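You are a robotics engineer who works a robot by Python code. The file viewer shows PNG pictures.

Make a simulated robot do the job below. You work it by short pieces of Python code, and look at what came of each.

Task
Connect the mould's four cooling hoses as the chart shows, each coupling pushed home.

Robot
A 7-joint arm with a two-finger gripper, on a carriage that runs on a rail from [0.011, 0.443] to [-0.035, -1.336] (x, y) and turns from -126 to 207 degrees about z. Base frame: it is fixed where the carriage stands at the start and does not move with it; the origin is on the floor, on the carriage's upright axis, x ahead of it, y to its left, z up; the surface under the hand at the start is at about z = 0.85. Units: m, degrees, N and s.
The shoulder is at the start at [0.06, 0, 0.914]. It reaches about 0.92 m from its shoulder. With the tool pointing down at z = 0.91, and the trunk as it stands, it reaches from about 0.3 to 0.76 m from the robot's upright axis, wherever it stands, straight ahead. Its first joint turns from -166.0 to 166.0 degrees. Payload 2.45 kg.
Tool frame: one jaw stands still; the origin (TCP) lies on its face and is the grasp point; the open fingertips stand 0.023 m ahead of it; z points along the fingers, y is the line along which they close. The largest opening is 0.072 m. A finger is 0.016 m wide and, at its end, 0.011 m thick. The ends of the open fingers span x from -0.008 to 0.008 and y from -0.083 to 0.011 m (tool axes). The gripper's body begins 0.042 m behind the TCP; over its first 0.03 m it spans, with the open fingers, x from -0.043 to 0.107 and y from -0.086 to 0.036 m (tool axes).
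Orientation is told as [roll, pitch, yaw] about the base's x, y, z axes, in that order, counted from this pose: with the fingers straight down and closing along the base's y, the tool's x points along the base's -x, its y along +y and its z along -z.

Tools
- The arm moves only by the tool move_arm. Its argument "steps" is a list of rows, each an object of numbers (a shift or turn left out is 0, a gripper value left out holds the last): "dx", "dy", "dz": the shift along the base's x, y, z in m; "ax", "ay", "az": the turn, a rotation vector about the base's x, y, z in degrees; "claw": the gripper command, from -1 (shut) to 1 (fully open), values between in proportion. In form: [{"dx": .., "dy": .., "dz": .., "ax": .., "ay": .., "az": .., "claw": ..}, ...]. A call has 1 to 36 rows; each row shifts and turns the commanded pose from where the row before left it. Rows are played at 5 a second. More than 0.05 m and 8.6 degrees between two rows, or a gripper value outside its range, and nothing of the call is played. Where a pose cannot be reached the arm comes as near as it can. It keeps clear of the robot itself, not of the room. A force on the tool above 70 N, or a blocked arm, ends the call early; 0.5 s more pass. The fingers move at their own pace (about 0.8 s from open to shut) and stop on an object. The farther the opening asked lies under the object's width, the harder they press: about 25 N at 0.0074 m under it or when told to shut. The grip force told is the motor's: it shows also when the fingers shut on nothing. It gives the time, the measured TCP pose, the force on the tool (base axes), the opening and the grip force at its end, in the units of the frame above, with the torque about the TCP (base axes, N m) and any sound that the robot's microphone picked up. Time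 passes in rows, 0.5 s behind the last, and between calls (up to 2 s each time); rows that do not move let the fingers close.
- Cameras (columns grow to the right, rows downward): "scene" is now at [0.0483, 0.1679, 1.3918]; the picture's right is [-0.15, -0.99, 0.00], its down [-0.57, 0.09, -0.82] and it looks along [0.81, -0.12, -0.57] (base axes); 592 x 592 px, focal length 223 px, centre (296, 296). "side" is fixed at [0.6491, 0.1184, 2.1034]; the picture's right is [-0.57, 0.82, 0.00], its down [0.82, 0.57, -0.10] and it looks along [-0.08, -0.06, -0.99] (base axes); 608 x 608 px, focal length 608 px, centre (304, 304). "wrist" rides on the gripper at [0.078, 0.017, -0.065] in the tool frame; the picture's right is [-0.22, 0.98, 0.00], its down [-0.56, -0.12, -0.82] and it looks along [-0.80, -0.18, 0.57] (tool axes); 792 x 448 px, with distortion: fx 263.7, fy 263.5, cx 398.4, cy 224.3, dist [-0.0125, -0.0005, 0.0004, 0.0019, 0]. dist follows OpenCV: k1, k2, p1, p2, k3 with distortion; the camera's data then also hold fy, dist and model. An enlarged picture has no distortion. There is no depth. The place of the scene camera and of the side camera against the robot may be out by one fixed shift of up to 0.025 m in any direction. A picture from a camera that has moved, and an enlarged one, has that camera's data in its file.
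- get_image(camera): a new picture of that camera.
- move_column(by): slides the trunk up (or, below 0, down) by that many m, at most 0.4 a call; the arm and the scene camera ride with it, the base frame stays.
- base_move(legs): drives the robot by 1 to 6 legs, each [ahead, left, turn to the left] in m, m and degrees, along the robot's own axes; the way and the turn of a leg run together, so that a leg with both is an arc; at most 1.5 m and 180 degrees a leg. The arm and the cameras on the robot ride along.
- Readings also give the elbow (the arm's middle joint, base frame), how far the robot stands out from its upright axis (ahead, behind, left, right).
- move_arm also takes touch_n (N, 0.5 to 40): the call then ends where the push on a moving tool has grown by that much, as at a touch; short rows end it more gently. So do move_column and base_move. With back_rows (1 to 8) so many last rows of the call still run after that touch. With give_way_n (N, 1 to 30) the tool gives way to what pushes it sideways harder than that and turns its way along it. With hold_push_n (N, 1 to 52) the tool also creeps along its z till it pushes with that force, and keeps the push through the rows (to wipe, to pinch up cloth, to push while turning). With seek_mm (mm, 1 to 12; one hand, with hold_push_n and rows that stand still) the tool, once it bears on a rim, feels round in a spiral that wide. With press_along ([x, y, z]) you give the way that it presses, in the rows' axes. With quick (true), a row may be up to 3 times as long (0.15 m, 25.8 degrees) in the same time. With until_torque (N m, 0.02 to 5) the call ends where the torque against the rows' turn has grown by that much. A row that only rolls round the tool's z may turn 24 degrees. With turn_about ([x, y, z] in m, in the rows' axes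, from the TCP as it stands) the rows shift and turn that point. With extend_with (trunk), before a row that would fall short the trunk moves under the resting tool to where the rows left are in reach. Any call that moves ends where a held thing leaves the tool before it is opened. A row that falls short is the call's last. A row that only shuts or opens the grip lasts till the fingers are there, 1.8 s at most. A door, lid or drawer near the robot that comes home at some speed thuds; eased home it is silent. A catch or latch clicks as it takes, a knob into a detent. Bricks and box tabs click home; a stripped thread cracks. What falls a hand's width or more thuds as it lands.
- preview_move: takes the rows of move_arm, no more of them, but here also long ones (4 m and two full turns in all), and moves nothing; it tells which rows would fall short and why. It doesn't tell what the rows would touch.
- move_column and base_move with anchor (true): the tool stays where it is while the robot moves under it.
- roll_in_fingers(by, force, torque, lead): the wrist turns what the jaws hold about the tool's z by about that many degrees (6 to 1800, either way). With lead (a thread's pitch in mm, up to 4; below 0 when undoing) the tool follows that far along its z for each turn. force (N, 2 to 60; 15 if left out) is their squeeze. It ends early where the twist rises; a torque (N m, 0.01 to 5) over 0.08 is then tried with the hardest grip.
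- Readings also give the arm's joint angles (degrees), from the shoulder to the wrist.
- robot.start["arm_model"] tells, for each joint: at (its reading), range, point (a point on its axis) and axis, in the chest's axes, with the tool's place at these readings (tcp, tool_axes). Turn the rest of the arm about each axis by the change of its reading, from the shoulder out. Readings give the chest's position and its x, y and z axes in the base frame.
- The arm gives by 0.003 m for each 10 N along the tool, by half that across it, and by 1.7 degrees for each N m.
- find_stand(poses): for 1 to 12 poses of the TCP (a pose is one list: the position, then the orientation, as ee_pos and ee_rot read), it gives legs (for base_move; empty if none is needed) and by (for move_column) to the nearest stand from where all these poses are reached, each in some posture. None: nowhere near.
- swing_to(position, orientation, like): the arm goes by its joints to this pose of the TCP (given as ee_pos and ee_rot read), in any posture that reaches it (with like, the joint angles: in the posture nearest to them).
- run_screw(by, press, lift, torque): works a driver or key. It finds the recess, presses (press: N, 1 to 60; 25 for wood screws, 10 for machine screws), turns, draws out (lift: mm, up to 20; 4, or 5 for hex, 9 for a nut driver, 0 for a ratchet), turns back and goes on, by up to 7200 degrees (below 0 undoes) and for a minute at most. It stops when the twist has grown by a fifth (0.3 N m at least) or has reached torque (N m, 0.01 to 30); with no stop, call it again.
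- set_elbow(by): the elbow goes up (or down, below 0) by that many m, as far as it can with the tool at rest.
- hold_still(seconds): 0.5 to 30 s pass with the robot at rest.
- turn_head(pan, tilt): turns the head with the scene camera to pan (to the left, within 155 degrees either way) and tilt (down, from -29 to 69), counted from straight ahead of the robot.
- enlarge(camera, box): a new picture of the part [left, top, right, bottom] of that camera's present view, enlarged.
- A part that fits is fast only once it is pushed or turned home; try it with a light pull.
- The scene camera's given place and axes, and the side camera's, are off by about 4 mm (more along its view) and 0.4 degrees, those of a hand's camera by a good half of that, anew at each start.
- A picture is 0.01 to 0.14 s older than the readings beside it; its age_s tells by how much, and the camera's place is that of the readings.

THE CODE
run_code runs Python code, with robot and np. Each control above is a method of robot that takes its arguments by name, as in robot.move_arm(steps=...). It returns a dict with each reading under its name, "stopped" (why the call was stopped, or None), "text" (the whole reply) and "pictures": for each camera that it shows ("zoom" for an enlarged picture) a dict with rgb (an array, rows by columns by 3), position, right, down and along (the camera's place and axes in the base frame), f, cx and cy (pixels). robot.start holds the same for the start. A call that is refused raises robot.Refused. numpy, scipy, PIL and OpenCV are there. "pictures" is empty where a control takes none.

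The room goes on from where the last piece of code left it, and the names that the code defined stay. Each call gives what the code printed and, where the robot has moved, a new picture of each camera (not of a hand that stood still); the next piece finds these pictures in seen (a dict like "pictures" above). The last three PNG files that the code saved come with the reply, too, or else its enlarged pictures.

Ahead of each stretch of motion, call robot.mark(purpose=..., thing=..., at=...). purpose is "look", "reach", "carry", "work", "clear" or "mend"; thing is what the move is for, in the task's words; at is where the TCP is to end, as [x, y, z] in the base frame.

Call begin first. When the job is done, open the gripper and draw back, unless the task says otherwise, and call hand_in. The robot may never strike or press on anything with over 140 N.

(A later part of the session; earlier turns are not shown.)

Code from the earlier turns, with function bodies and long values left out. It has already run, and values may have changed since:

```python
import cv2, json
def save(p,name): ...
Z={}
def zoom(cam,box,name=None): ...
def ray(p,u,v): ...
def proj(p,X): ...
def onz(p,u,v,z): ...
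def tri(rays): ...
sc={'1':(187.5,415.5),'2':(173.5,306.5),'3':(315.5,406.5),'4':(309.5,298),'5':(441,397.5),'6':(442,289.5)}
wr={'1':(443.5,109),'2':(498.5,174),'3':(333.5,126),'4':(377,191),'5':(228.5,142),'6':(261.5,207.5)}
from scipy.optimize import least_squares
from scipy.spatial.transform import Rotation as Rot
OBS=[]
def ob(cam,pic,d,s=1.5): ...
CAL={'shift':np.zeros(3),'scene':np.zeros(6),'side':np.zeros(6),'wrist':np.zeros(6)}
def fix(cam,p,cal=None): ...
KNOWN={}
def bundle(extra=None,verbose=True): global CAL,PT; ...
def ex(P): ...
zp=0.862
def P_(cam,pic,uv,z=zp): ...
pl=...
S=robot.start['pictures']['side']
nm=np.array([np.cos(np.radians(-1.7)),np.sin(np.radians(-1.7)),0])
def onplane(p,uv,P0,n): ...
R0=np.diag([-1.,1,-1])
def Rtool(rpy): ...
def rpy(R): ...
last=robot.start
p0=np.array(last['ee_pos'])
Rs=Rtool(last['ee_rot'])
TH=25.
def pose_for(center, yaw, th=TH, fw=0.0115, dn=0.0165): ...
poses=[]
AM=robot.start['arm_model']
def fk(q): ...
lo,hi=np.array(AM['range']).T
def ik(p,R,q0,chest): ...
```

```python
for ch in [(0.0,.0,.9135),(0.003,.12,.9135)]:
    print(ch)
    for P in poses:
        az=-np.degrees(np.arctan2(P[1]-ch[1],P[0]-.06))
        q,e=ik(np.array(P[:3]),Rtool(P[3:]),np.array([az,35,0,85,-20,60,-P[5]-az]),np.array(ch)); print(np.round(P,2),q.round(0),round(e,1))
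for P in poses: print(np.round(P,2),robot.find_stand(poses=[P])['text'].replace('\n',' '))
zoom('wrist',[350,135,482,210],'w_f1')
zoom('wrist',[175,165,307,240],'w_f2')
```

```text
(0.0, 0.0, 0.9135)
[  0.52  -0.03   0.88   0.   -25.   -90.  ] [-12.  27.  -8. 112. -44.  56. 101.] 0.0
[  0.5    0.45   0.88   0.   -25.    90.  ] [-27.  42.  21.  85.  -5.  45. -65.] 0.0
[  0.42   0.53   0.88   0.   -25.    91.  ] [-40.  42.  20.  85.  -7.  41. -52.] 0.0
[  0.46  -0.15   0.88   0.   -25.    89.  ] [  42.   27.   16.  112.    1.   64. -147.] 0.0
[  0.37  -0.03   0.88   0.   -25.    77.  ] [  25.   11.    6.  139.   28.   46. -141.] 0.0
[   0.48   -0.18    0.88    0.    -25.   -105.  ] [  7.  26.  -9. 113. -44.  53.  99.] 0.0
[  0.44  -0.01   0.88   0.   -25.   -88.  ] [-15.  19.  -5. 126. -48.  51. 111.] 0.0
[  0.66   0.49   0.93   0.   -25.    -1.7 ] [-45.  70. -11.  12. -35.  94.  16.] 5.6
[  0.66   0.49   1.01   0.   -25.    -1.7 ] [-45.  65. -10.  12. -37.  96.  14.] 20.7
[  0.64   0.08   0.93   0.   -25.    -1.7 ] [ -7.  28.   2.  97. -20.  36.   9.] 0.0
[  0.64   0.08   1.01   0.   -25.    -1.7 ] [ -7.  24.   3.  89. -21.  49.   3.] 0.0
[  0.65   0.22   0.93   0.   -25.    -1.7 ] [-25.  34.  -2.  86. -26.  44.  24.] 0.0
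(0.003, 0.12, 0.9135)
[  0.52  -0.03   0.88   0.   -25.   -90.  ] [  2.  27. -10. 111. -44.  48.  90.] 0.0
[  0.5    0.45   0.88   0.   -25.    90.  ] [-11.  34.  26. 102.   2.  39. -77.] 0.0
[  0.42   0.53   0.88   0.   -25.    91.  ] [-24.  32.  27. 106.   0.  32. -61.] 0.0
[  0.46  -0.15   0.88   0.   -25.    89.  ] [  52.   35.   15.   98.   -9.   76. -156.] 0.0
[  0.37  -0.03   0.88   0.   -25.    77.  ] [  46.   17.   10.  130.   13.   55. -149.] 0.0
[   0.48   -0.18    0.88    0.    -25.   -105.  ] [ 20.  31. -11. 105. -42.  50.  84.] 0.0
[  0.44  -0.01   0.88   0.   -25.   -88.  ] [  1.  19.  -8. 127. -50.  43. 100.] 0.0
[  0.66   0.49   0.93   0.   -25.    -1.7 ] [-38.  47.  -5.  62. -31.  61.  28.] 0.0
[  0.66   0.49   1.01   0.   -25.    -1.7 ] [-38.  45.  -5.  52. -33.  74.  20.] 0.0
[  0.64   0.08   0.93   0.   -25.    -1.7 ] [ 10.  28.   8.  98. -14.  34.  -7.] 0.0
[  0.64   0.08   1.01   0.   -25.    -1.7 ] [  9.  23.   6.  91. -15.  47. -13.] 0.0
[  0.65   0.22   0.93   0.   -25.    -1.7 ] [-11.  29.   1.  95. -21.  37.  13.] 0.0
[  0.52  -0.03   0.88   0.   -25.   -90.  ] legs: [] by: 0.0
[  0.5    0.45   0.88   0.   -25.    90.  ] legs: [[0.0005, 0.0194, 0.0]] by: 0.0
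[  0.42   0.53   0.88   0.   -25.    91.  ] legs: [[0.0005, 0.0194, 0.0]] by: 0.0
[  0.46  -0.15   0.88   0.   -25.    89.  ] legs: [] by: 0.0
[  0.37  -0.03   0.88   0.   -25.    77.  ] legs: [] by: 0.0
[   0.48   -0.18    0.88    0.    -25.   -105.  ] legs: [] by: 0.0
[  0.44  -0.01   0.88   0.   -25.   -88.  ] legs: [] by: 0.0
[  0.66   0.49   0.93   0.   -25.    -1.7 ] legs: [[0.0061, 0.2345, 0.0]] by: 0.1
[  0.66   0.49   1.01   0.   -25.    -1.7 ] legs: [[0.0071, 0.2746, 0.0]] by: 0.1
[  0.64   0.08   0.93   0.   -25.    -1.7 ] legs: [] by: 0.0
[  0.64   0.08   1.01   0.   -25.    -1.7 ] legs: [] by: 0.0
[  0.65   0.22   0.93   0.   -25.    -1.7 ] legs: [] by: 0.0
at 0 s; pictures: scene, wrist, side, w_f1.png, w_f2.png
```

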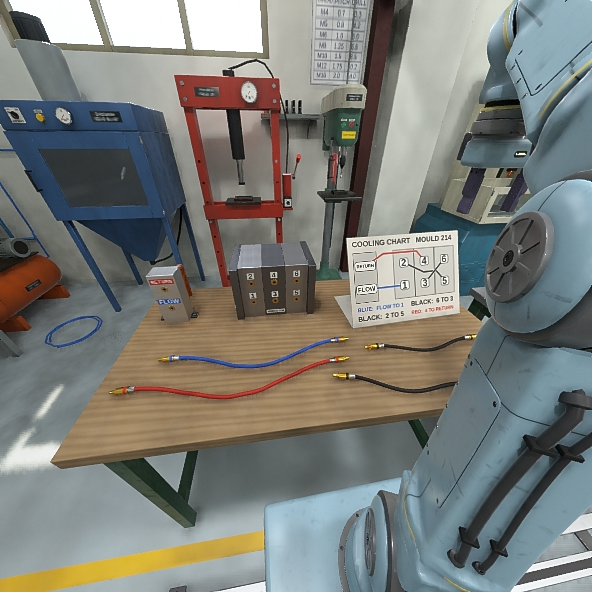

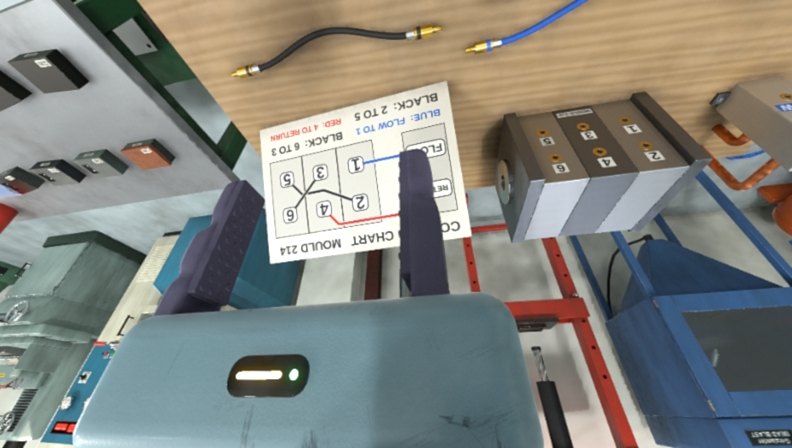

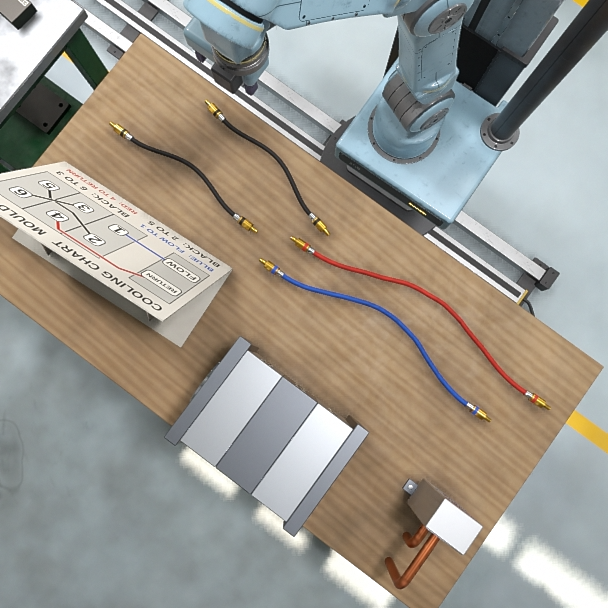

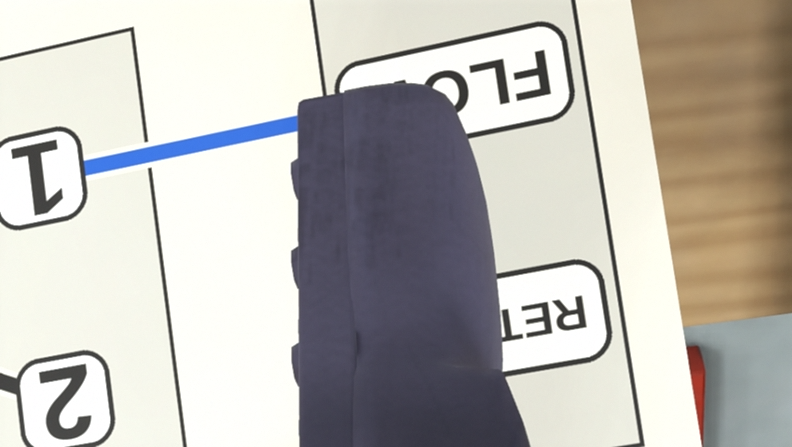

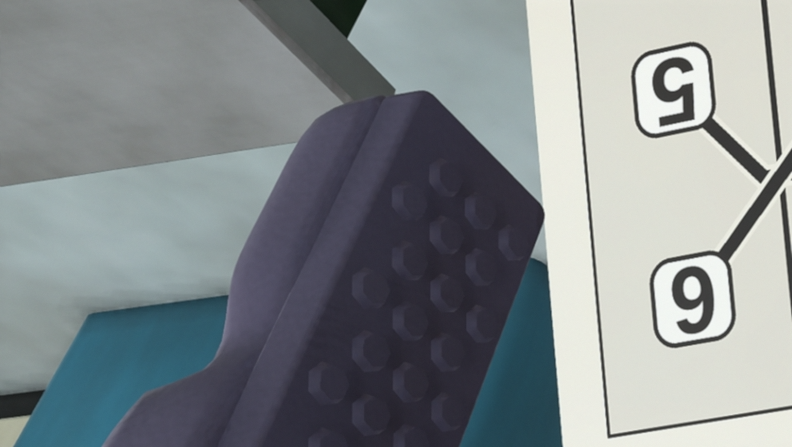

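```python
from scipy.interpolate import PchipInterpolator, CubicSpline
def claw(w): return float(np.clip(2*w/0.072-1,-1,1))
def show(r):
    global last
    last=r
    print('|',r.get('stopped'),'t',r['time_s'],'pos',r['ee_pos'],'rot',r['ee_rot'],'F',r['wrist_force'],'M',r['moment'],'open',r['opening'],r['gripper_force'],'q',r['joint angles'],{k:v for k,v in r.items() if k not in robot.start})
    return r
def rows_from(ps,Rs,cl=None):
    rows=[]
    for i in range(1,len(ps)):
        d=ps[i]-ps[i-1]; a=Rot.from_matrix(Rs[i]@Rs[i-1].T).as_rotvec(degrees=True)
        row=dict(zip(['dx','dy','dz','ax','ay','az'],map(float,np.r_[d,a])))
        if cl is not None and cl[i] is not None: row['claw']=cl[i]
        rows.append(row)
    return rows
def path(wps,v=0.04,w=7.5,width=None,wfrom=0.,start=None):
    s=start or (last['ee_pos'],last['ee_rot'])
    W=np.array([np.r_[s[0],s[1]]]+[np.r_[p,r] for p,r in wps],float)
    W[0,5]+=360*round((W[1,5]-W[0,5])/360)
    cost=lambda D: np.maximum(np.linalg.norm(D[:,:3],axis=1)/v,np.linalg.norm(D[:,3:],axis=1)/w)
    u=np.r_[0,np.cumsum(cost(np.diff(W,axis=0))+1e-6)]
    f=PchipInterpolator(u,W); uu=np.linspace(0,u[-1],600); c=np.r_[0,np.cumsum(cost(np.diff(f(uu),axis=0)))]
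    n=int(np.ceil(c[-1]))+3
    vel=np.minimum(1,np.minimum(np.arange(1,n+1)/2.5,np.arange(n,0,-1)/4.)); s_=np.r_[0,np.cumsum(vel)]/vel.sum()
    Q=f(np.interp(s_*c[-1],c,uu))
    cl=[claw(width) if (width is not None and x>=wfrom) else None for x in s_]
    return rows_from(Q[:,:3],[Rtool(q[3:]) for q in Q],cl)
def go(wps,pre=True,kw={},**k):
    rows=path(wps,**k)
    for i in range(0,len(rows),36):
        r=show(robot.move_arm(steps=rows[i:i+36],**kw))
        if r['stopped']: break
    return r
L=lambda p:[round(float(x),4) for x in p]
pg,rg=pose_for((.5099,-.0449,.861),-90.2)
robot.mark(purpose='reach',thing='blue hose coupling',at=L(pg))
r=show(robot.base_move(legs=[[0.0049,0.19,0]])); print(r['text'])
wps=[(pg+[0.004,0,0.04],rg)]
rows=path(wps,width=0.036); print(len(rows)); print(robot.preview_move(steps=rows)['text'])
```

```text
| None t 1.9 pos [0.3713, 0.0229, 1.3041] rot [0.0, 0.0, 0.0] F [-1.0, 0.5, 0.2] M [-0.02, 0.05, 0.01] open 0.0716 0.1 q [22.5, 4.3, -6.1, 61.1, -63.6, 152.7, -92.5] {}
time_s: 1.9
ee_pos: [0.3713, 0.0229, 1.3041]
ee_rot: [0.0, 0.0, 0.0]
wrist_force: [-1.0, 0.5, 0.2]
moment: [-0.02, 0.05, 0.01]
opening: 0.0716
gripper_force: 0.1
joint angles: [22.5, 4.3, -6.1, 61.1, -63.6, 152.7, -92.5]
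elbow: [0.1255, 0.1583, 1.3165]
trunk travel left (down, up): [-0.397, 0.193]
robot x, y, heading: [0.0052, 0.1837, -0.1]
stands out: [0.421, 0.228, 0.47, 1.736]
chest position: [0.0045, 0.1859, 0.9146]
chest axes: [[1.0, -0.0001, 0.0001], [0.0001, 1.0, 0.0001], [-0.0001, -0.0001, 1.0]]
head pan, tilt: [-8.7, 35.0]
16
every row is in reach
at 2 s; pictures: scene, wrist, side
```

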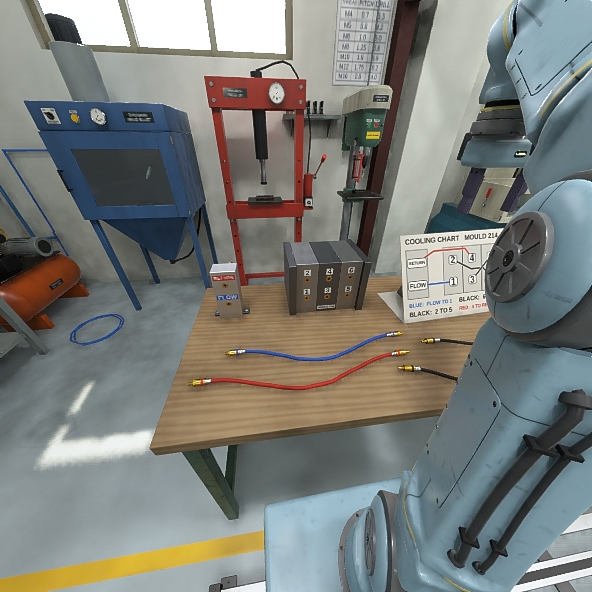

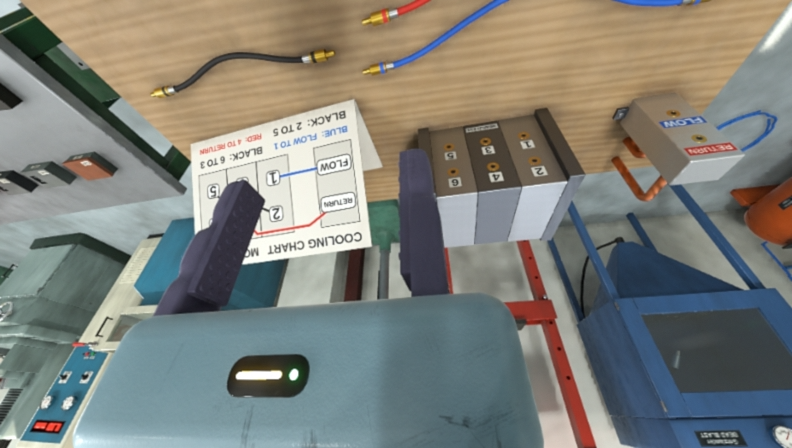

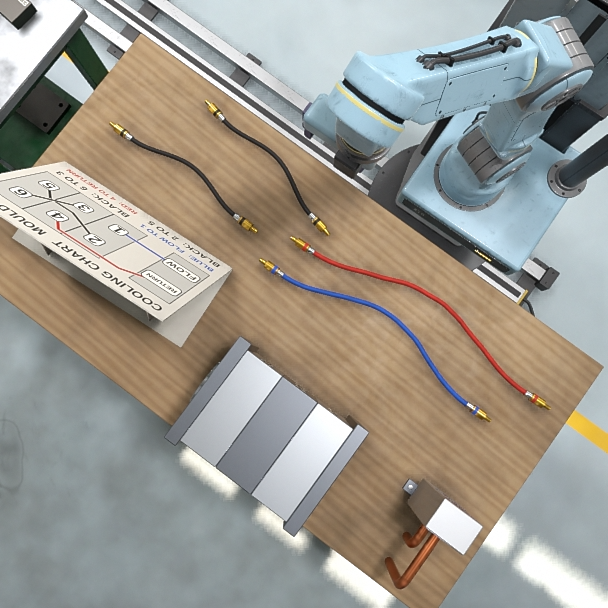

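```python
PT['RET']=np.array([0.6832,0.4835,0.991]);PT['FLOW']=np.array([0.6832,0.4837,0.916])
def zoom_at(cam,X,name=None,mag=6):
    full=robot.get_image(camera=cam)['pictures'][cam]
    u,v=proj(fix(cam,full),X); H,W=full['rgb'].shape[:2]; w,h=W/mag,H/mag
    if not(0<u<W and 0<v<H): return None
    l=np.clip(u-w/2,0,W-w);t=np.clip(v-h/2,0,H-h)
    return zoom(cam,[l,t,l+w,t+h],name)
ey=np.cross([0,0,1],nm);ez=np.array([0,0,1.])
def rectify(pf,X,a,b,half=.02,res=.0001):
    g=np.arange(-half,half,res); A,B=np.meshgrid(g,g)
    d=X+A[...,None]*a+B[...,None]*b-pf['position']
    zz=d@pf['along']; mu=pf['f']*(d@pf['right'])/zz+pf['cx']; mv=pf['f']*(d@pf['down'])/zz+pf['cy']
    return cv2.remap(pf['rgb'],mu.astype('f4'),mv.astype('f4'),cv2.INTER_LINEAR)
def find_port(cam,k,mag=6):
    p=zoom_at(cam,PT[k],mag=mag)
    if p is None: return None,None,np.zeros((400,400,3),'u1')
    pf=fix(cam,p); im=rectify(pf,PT[k],-ey,-ez); hsv=cv2.cvtColor(cv2.GaussianBlur(im,(0,0),2),cv2.COLOR_RGB2HSV)
    m=((hsv[...,1]>135)&(hsv[...,0]>10)&(hsv[...,0]<32)&(hsv[...,2]>50)).astype('u1'); m=cv2.morphologyEx(m,cv2.MORPH_CLOSE,np.ones((9,9)))
    cs,_=cv2.findContours(m,cv2.RETR_EXTERNAL,cv2.CHAIN_APPROX_NONE)
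    if not cs: return p,None,im
    c=max(cs,key=cv2.contourArea)
    if len(c)<20: return p,None,im
    e=cv2.fitEllipse(c); im=im.copy(); cv2.ellipse(im,e,(0,255,0),1); cv2.circle(im,(int(e[0][0]),int(e[0][1])),3,(0,255,0),-1)
    X=PT[k]-ey*(e[0][0]*.0001-.02)-ez*(e[0][1]*.0001-.02)
    print(cam,k,np.round((X-PT[k])*1000,1),np.round(e[1]))
    return p,proj(pf,X),im
PORTS=['1','2','3','4','5','6','FLOW','RET']
found={};ims=[]
for cam in ['wrist','scene']:
    for k in PORTS:
        p,uv,im=find_port(cam,k); found[cam,k]=(p,uv); ims.append(cv2.resize(im,(200,200)))
save(np.vstack([np.hstack(ims[i:i+4]) for i in range(0,16,4)]),'ports.png')
zoom('wrist',[285,0,435,85],'w2_plugs')
print([ (k,proj(fix('wrist',Z['w2_plugs']),PT[k])) for k in ['blueRt','redRt','farLt']])
```

```text
wrist 1 [ 0.   0.8 -0.5] [212. 215.]
wrist 2 [ 0.   1.  -0.3] [211. 212.]
wrist 3 [ 0.   0.5 -0.1] [215. 226.]
wrist 4 [0.  0.7 0.1] [214. 221.]
wrist 5 [0.  0.2 0.1] [213. 216.]
wrist 6 [0.  0.4 0.2] [211. 213.]
wrist FLOW [ 0.1  2.4 -1.7] [209. 212.]
wrist RET [ 0.1  2.5 -1.5] [201. 206.]
scene 1 [ 0.   1.5 -0.2] [210. 212.]
scene 2 [ 0.   1.4 -0.4] [204. 210.]
scene 3 [0.  1.5 0.2] [217. 227.]
scene 4 [ 0.   1.5 -0.1] [213. 222.]
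scene 5 [ 0.   1.6 -0.1] [212. 214.]
scene 6 [ 0.   1.5 -0.4] [209. 210.]
scene FLOW [ 0.   0.9 -0.1] [207. 210.]
scene RET [ 0.   0.9 -0.3] [204. 207.]
[('blueRt', array([413.2356, 381.0436])), ('redRt', array([409.4494, 124.5035])), ('farLt', array([270.9229, 278.8416]))]
at 2 s; pictures: ports.png, w2_plugs.png
```

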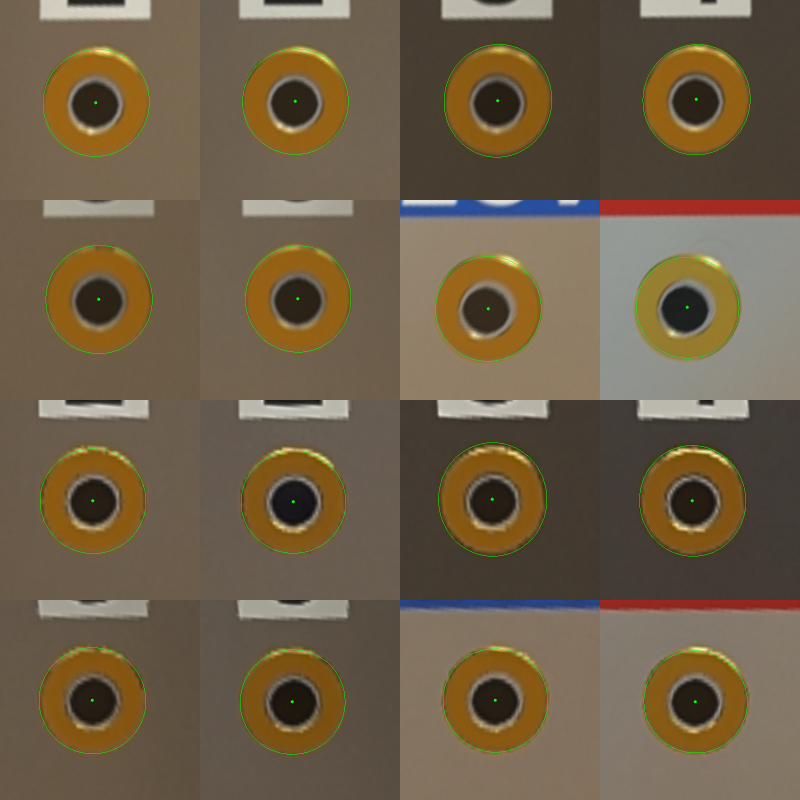

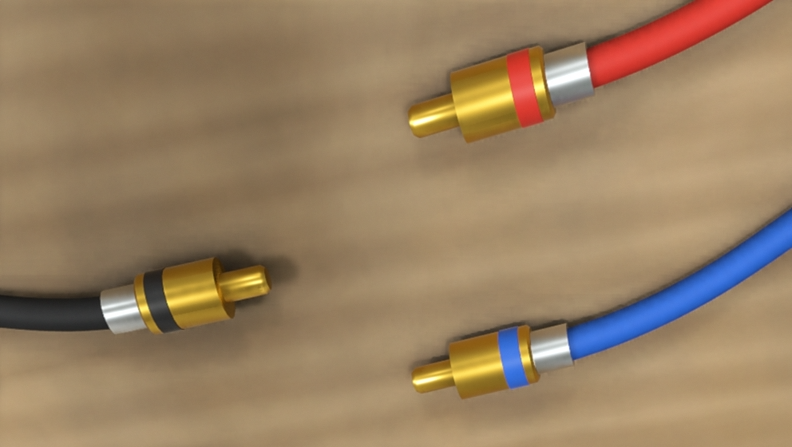

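```python
for (cam,k),(p,uv) in found.items(): ob(cam,p,{k:uv},2)
ob('scene','man',dict(RET=(255,255),FLOW=(310.5,394)),2)
ob('wrist','w2_plugs',{'blueRt':(412,381),'redRt':(409,122),'farLt':(270,279)},2)
ex0=ex
def ex(P): return ex0(P)+list((P['RET']-P['FLOW'])[:2]/.0002)+[(P['RET']-P['mfr'])@nm/.001]
bundle(ex)
pg,rg=pose_for(PT['blueRt']+[0,0.0302,0],-90.2)
robot.mark(purpose='reach',thing='blue hose coupling',at=L(pg))
r=go([(pg+[0.004,0,0.04],rg)],width=0.036)
zoom_at('wrist',PT['blueRt']+[0,0.0302,0],'w',mag=4)
```

```text
rms 0.4001165417630317 max 1.4415094962881767
{'shift': array([-0.0067,  0.0011, -0.0129]), 'scene': array([ 0.0007,  0.0012,  0.0003, -0.0012,  0.0038, -0.0011]), 'side': array([ 0.0002,  0.0007, -0.0018,  0.0015,  0.0054, -0.0025]), 'wrist': array([-0.    ,  0.0002, -0.    , -0.001 ,  0.0009, -0.0003])}
sd wrist [0.0016 0.0016 0.0022 0.0021 0.0018 0.0013]
1 [0.676  0.2164 0.9153] [0.0024 0.002  0.0022]
2 [0.676  0.2164 0.9905] [0.0024 0.002  0.0021]
3 [0.674  0.1415 0.9154] [0.0024 0.002  0.0022]
4 [0.674  0.1415 0.9905] [0.0024 0.002  0.0021]
5 [0.672  0.0667 0.9153] [0.0023 0.002  0.0022]
6 [0.672  0.0667 0.9905] [0.0023 0.002  0.0021]
j46f [0.6741 0.1032 1.0501] [0.0024 0.002  0.0022]
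j24f [0.6758 0.178  1.05  ] [0.0024 0.002  0.0022]
j46b [0.8593 0.0992 1.05  ] [0.0026 0.0021 0.0022]
j24b [0.8623 0.1743 1.0501] [0.0026 0.0021 0.0022]
lpf [0.6671 0.2771 1.0498] [0.0024 0.0021 0.0022]
rpf [0.6584 0.0052 1.0501] [0.0024 0.002  0.0022]
bolt [0.7112 0.4321 0.8614] [0.0026 0.0023 0.0025]
mfr [0.683  0.4465 1.039 ] [0.0025 0.0022 0.0023]
mfl [0.6858 0.5239 1.0391] [0.0026 0.0023 0.0023]
mbr [0.7403 0.4452 1.0391] [0.0026 0.0022 0.0023]
mbl [0.7424 0.522  1.0391] [0.0026 0.0023 0.0023]
blueRt [ 0.5101 -0.0749  0.8612] [0.0023 0.002  0.0023]
farLt [ 0.4679 -0.1114  0.8613] [0.0023 0.002  0.0023]
redRt [ 0.4363 -0.0508  0.8608] [0.0023 0.002  0.0023]
nearLt [0.3876 0.0131 0.8611] [0.0024 0.002  0.0023]
farRt [ 0.4543 -0.4999  0.8608] [0.0024 0.0024 0.0024]
blueLt [0.512  0.4931 0.861 ] [0.0025 0.0023 0.0024]
redLt [0.4234 0.5774 0.861 ] [0.0026 0.0024 0.0024]
FLOW [0.6833 0.4863 0.915 ] [0.0025 0.0022 0.0024]
RET [0.6833 0.4863 0.9901] [0.0025 0.0022 0.0023]
| None t 5.4 pos [0.524, -0.0318, 0.9171] rot [0.0, -24.8, -90.4] F [0.2, -0.9, -0.9] M [0.0, -0.01, -0.03] open 0.0359 0.0 q [5.2, 26.3, -16.0, 104.9, -37.6, 51.1, 74.4] {"joints allow a turn about the tool's z of": [240.0, -260.0]}
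at 5 s; pictures: scene, wrist, side, w.png
```

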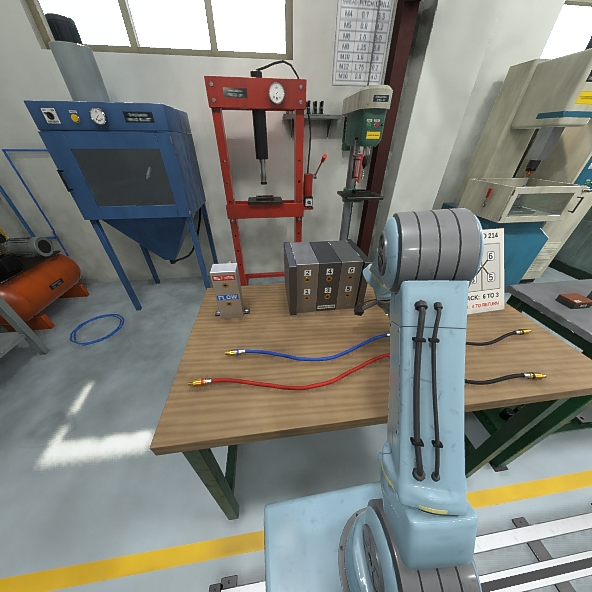

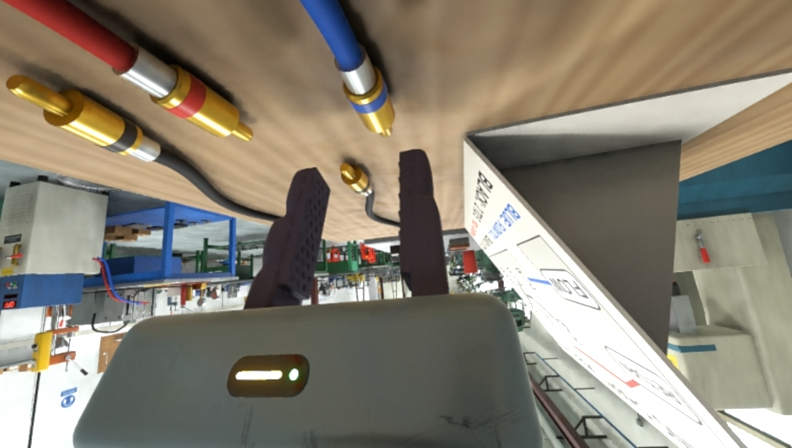

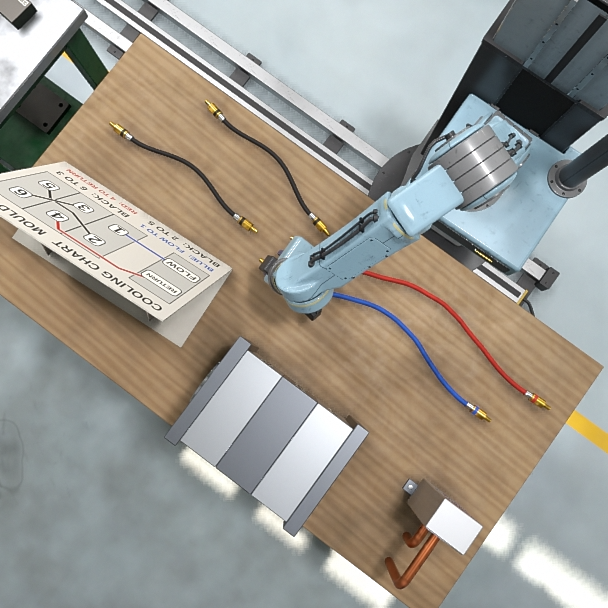

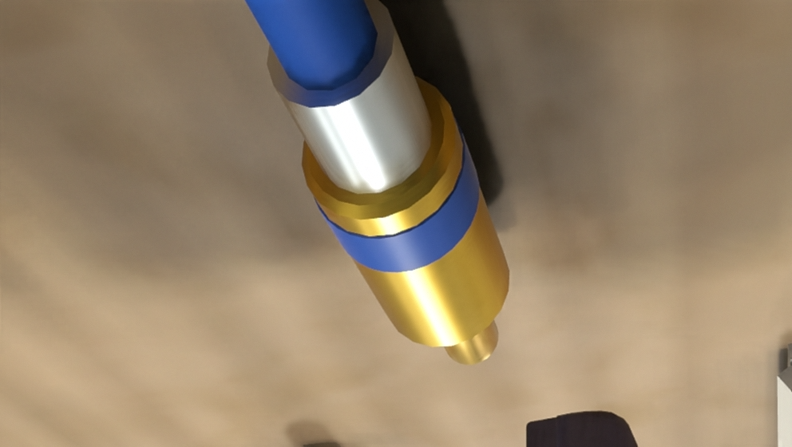

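```python
RINGS=[(.0295,.004),(.014,.004),(.014,.009),(-.0025,.0092),(-.009,.0092),(-.0125,.009),(-.014,.0067),(-.028,.0067)]
def adir(yaw,pit=0): 
    y,p=np.radians([yaw,pit]); return np.array([np.cos(y)*np.cos(p),np.sin(y)*np.cos(p),np.sin(p)])
def ring(c,a,s,rad,n=48):
    u=np.cross([0,0,1],a);u/=np.linalg.norm(u);v=np.cross(a,u);t=np.linspace(0,2*np.pi,n)
    return c+a*s+rad*(np.outer(np.cos(t),u)+np.outer(np.sin(t),v))
def overlay(cam,p,plugs,name=None):
    pf=fix(cam,p); im=p['rgb'].copy()
    for c,a in plugs:
        for s,rad in RINGS:
            uv=np.array([proj(pf,X) for X in ring(c,a,s,rad)]); cv2.polylines(im,[(uv*16).astype('i4')],False,(0,255,0),1,cv2.LINE_AA,4)
        cv2.circle(im,tuple(int(x) for x in proj(pf,c+a*.0305)),2,(255,0,255),-1)
    if name: save(im,name+'.png')
    return im
ims=[]
for k,y in [('blueRt',-90.2),('redRt',-88.5),('nearLt',76.9),('farLt',88.7)]:
    c=PT[k]-adir(y)*.0303; p=zoom_at('wrist',c,mag=4); Z['w3'+k]=p; ims.append(overlay('wrist',p,[(c,adir(y))])); print(k,proj(fix('wrist',p),PT[k]))
save(np.vstack(ims[:2]),'a.png');save(np.vstack(ims[2:]),'b.png')
```

```text
blueRt [459.9497 348.0604]
redRt [605.4194 351.1043]
nearLt [45.3607 56.6932]
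farLt [344.4726 174.047 ]
at 5 s; pictures: a.png, b.png
```

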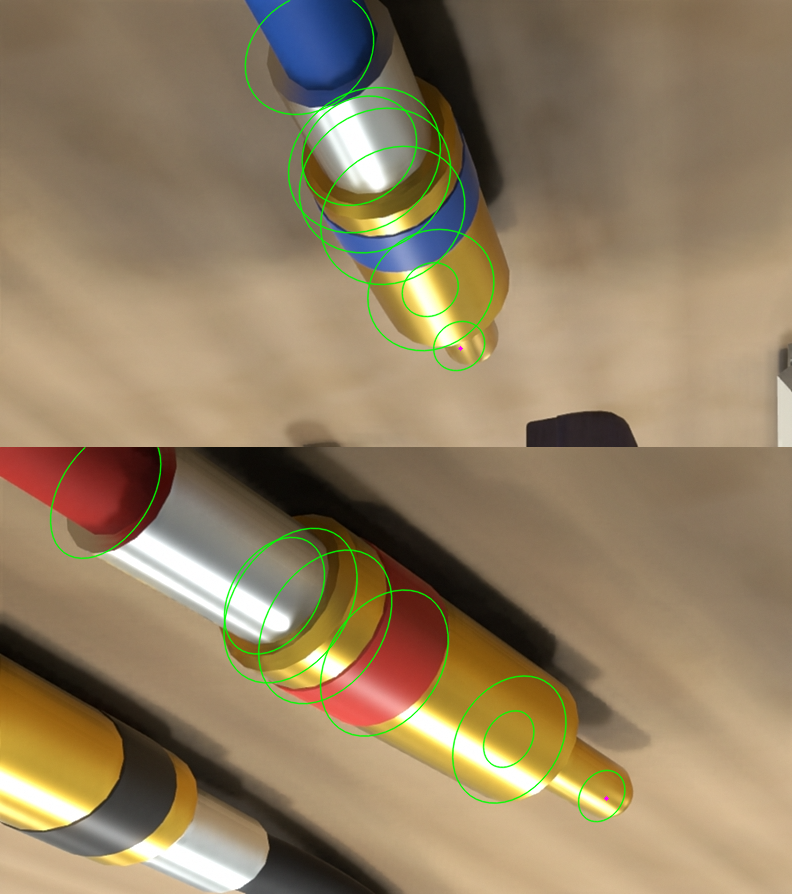

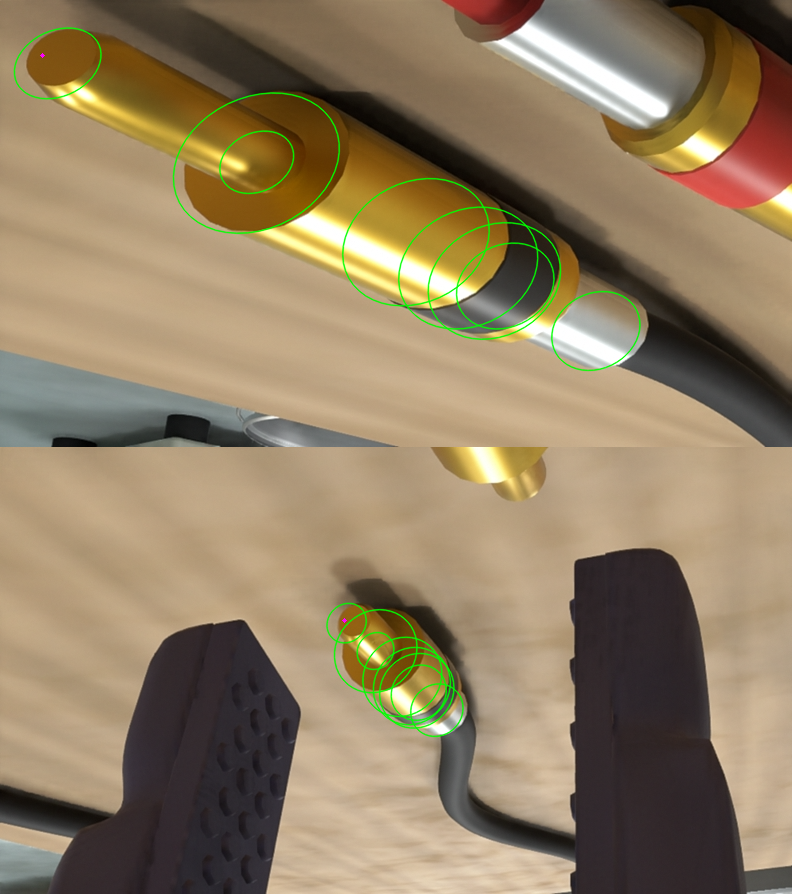

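```python
for k,uv in dict(blueRt=(472,341),redRt=(612,347),nearLt=(61,58),farLt=(352,174)).items(): ob('wrist','w3'+k,{k:uv},3)
KNOWN.update(f1=p0+Rs@[.008,.0003,.023],f2=p0+Rs@[.008,-.0719,.023],f3=p0+Rs@[-.008,-.0719,.023])
ob('wrist','w_f1',{'f1':(298,100)},6); ob('wrist','w_f2',{'f2':(428,89),'f3':(546,211)},6)
ob('scene','c_hand',{'f1':(163,524),'f2':(331,517),'f3':(295,507)},2)
bundle(ex)
ims=[]
for k,y in [('blueRt',-90.2),('nearLt',76.9)]:
    c=PT[k]-adir(y)*.0303; ims.append(overlay('wrist',Z['w3'+k],[(c,adir(y))]))
save(np.vstack(ims),'a.png')
```

```text
rms 0.49916521466313074 max 1.9200545499127013
{'shift': array([-0.0073, -0.0007, -0.013 ]), 'scene': array([ 0.0002,  0.0015, -0.0007, -0.0033,  0.0032, -0.0011]), 'side': array([-0.0004,  0.0006, -0.0017,  0.0012,  0.0069, -0.0035]), 'wrist': array([-0.0032, -0.0007,  0.0009,  0.0016,  0.004 ,  0.0006])}
sd wrist [0.0004 0.0003 0.0006 0.0013 0.0013 0.0011]
1 [0.6746 0.2156 0.9137] [0.0009 0.0007 0.0011]
2 [0.6746 0.2156 0.9889] [0.0009 0.0007 0.0009]
3 [0.6725 0.1406 0.9137] [0.0008 0.0007 0.0011]
4 [0.6726 0.1406 0.9889] [0.0008 0.0007 0.0009]
5 [0.6705 0.0657 0.9137] [0.0008 0.0007 0.0011]
6 [0.6705 0.0657 0.9889] [0.0008 0.0007 0.0009]
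j46f [0.6732 0.1023 1.0483] [0.0009 0.0008 0.001 ]
j24f [0.675  0.1773 1.0482] [0.001  0.0008 0.001 ]
j46b [0.8585 0.0985 1.0482] [0.0012 0.0009 0.0011]
j24b [0.8615 0.1737 1.0483] [0.0012 0.001  0.0011]
lpf [0.666  0.2765 1.0484] [0.001  0.0009 0.0011]
rpf [0.6575 0.0041 1.0482] [0.001  0.0007 0.0011]
bolt [0.7095 0.4322 0.8601] [0.0012 0.0012 0.0016]
mfr [0.6817 0.4463 1.0376] [0.0012 0.001  0.0012]
mfl [0.6845 0.5238 1.0377] [0.0013 0.0011 0.0012]
mbr [0.7392 0.445  1.0376] [0.0013 0.0011 0.0012]
mbl [0.7412 0.522  1.0377] [0.0014 0.0012 0.0012]
blueRt [ 0.5092 -0.076   0.8584] [0.0005 0.0006 0.0006]
farLt [ 0.4666 -0.1126  0.8593] [0.0005 0.0006 0.0007]
redRt [ 0.4348 -0.0517  0.8586] [0.0005 0.0006 0.0006]
nearLt [0.3859 0.0122 0.8594] [0.0007 0.0005 0.0005]
farRt [ 0.4534 -0.501   0.8587] [0.0009 0.0012 0.0011]
blueLt [0.5104 0.4932 0.8592] [0.0012 0.0011 0.0011]
redLt [0.4216 0.5776 0.8592] [0.0012 0.0012 0.0011]
FLOW [0.6819 0.4861 0.9134] [0.0012 0.0011 0.0014]
RET [0.682  0.4861 0.9886] [0.0012 0.0011 0.0013]
at 5 s; pictures: a.png
```

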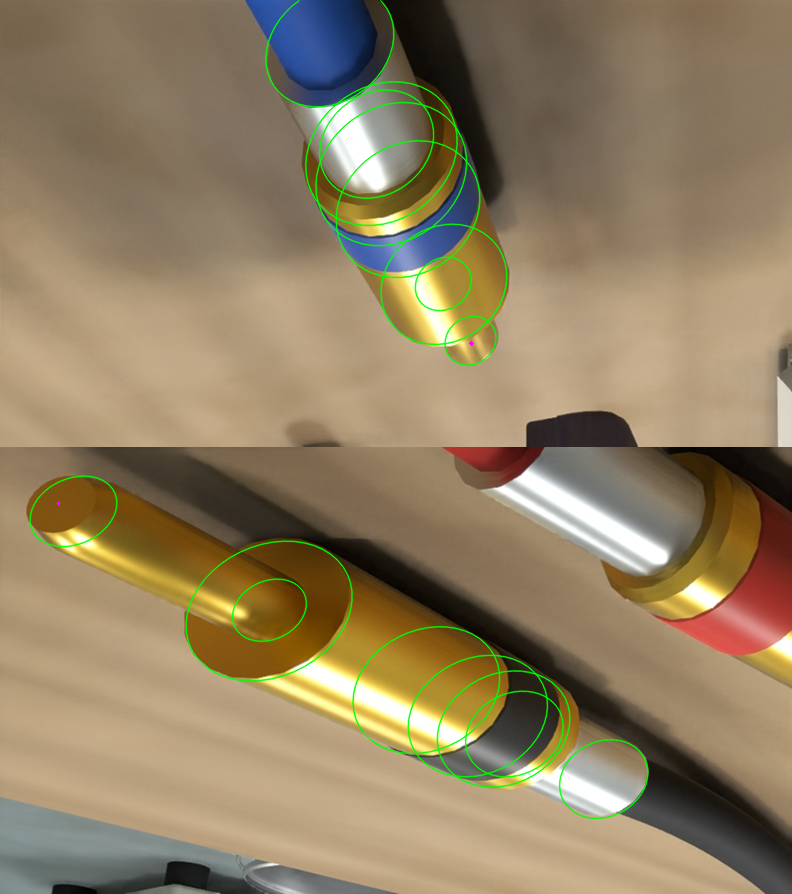

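```python
RINGS=[(.0293,.004),(.014,.004),(.014,.009),(-.003,.0092),(-.010,.0092),(-.013,.009),(-.015,.0067),(-.028,.0067)]
def grasp(c,yaw,th=TH,fw=.011,dn=.0163):
    pg,rg=pose_for(c,yaw,th,fw,dn); ty=Rtool(rg)[:,1]
    rows=path([(pg+ty*.003,rg)],v=.02)
    d=-ty*.0028
    rows+= [dict(dx=float(d[0]),dy=float(d[1]),claw=claw(.026)),dict(claw=-1.),dict()]
    return show(robot.move_arm(steps=rows))
c=PT['blueRt']-adir(-90.2)*.0303; c[2]=.859
r=grasp(c,-90.2)
def hand(): return np.array(last['ee_pos']),Rtool(last['ee_rot'])
def nominal(th=TH,fw=.011,dn=.0163):
    R=Rtool([0,-th,0]); return R.T@np.array([fw,-.0085,-dn]),R.T@np.array([1.,0,0])
ct,at=nominal()
def look_held(name='held',mag=5):
    p,R=hand(); z=zoom_at('wrist',p+R@(ct-at*.01),mag=mag); Z[name]=z
    save(np.vstack([z['rgb'],overlay('wrist',z,[(p+R@ct,R@at)])]),name+'.png')
look_held()
```

```text
| None t 7.8 pos [0.5187, -0.0352, 0.8744] rot [-0.2, -25.5, -90.0] F [0.3, -1.4, -0.1] M [0.0, 0.02, -0.01] open 0.0166 25.4 q [4.7, 29.6, -17.2, 108.7, -37.4, 43.2, 79.9] {'mean force': [-0.06, 0.67, 0.08], "joints allow a turn about the tool's z of": [240.0, -270.0]}
at 8 s; pictures: scene, wrist, side, held.png
```

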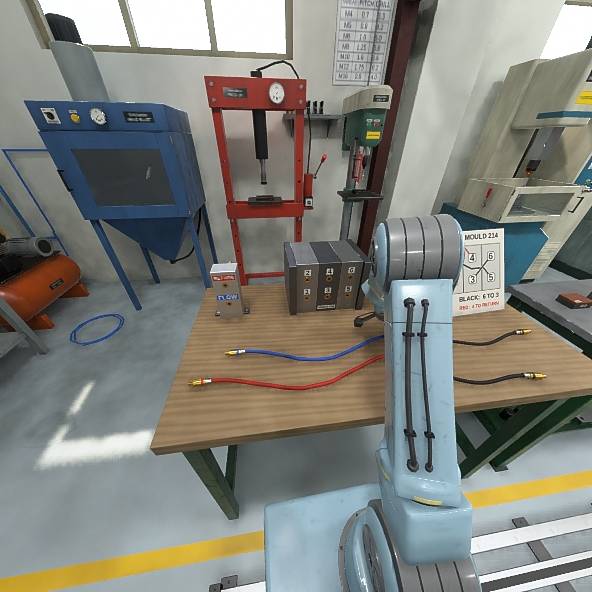

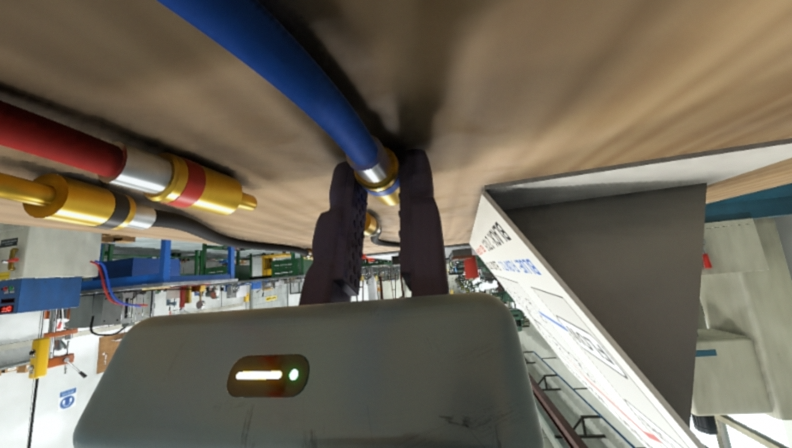

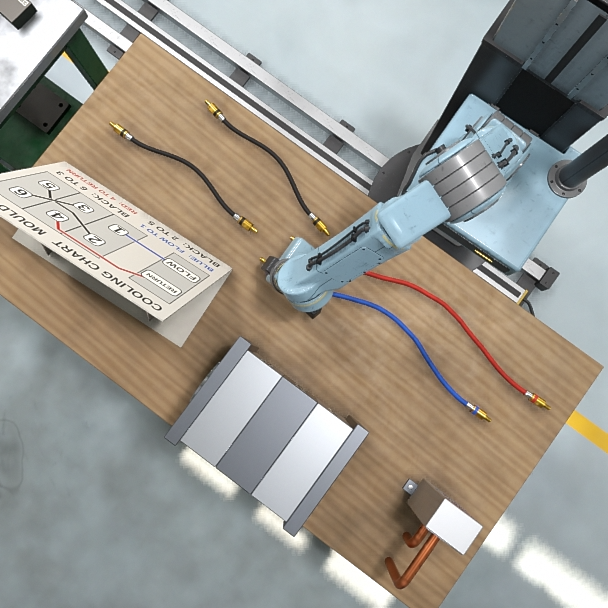

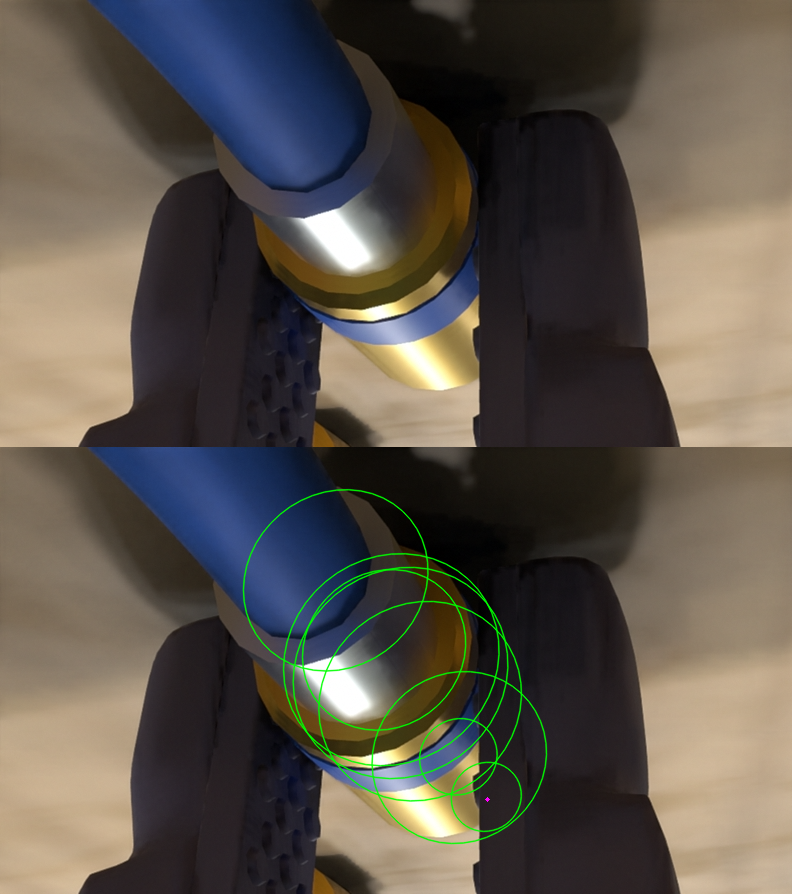

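```python
def camrel(pic):
    p,R=hand(); return R.T@(pic['position']-p), R.T@pic['right'],R.T@pic['along']
print(camrel(Z['held']))
print(Rs.T@(Z['w_f1']['position']-p0),Rs.T@Z['w_f1']['right'],Rs.T@Z['w_f1']['along'])
YM=-1.6; nm=adir(YM); ey=np.cross([0,0,1],nm)
def tcp_for(c,yaw,th=TH,roll=0):
    r=[0,-th,yaw]; return np.array(c)-Rtool(r)@ct,r
def pre(k,gap=.015): return PT[k]-nm*(.0305+gap)
robot.mark(purpose='carry',thing='blue hose coupling to port 1',at=L(tcp_for(pre('1'),YM)[0]))
r=go([tcp_for((.54,0.0,.905),-65),tcp_for((.585,.14,.92),-20),tcp_for(pre('1'),YM)],v=.03)
look_held(); print(camrel(Z['held']))
```

```text
(array([ 0.0785,  0.0168, -0.066 ]), array([-0.219 ,  0.9758, -0.0022]), array([-0.7977, -0.1778,  0.5763]))
[ 0.0769  0.0189 -0.0646] [-0.2198  0.9756 -0.0006] [-0.7992 -0.1797  0.5736]
| None t 11.5 pos [0.6183, 0.2264, 0.9298] rot [0.5, -24.7, -1.9] F [1.0, 0.0, -0.8] M [-0.01, -0.01, 0.0] open 0.0167 24.3 q [9.8, 25.3, 19.6, 104.3, -32.0, 33.4, 17.8] {"joints allow a turn about the tool's z of": [290.0, -210.0]}
(array([ 0.0773,  0.0177, -0.066 ]), array([-0.2166,  0.9763, -0.0008]), array([-0.7991, -0.1768,  0.5747]))
at 12 s; pictures: scene, wrist, side, held.png
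```

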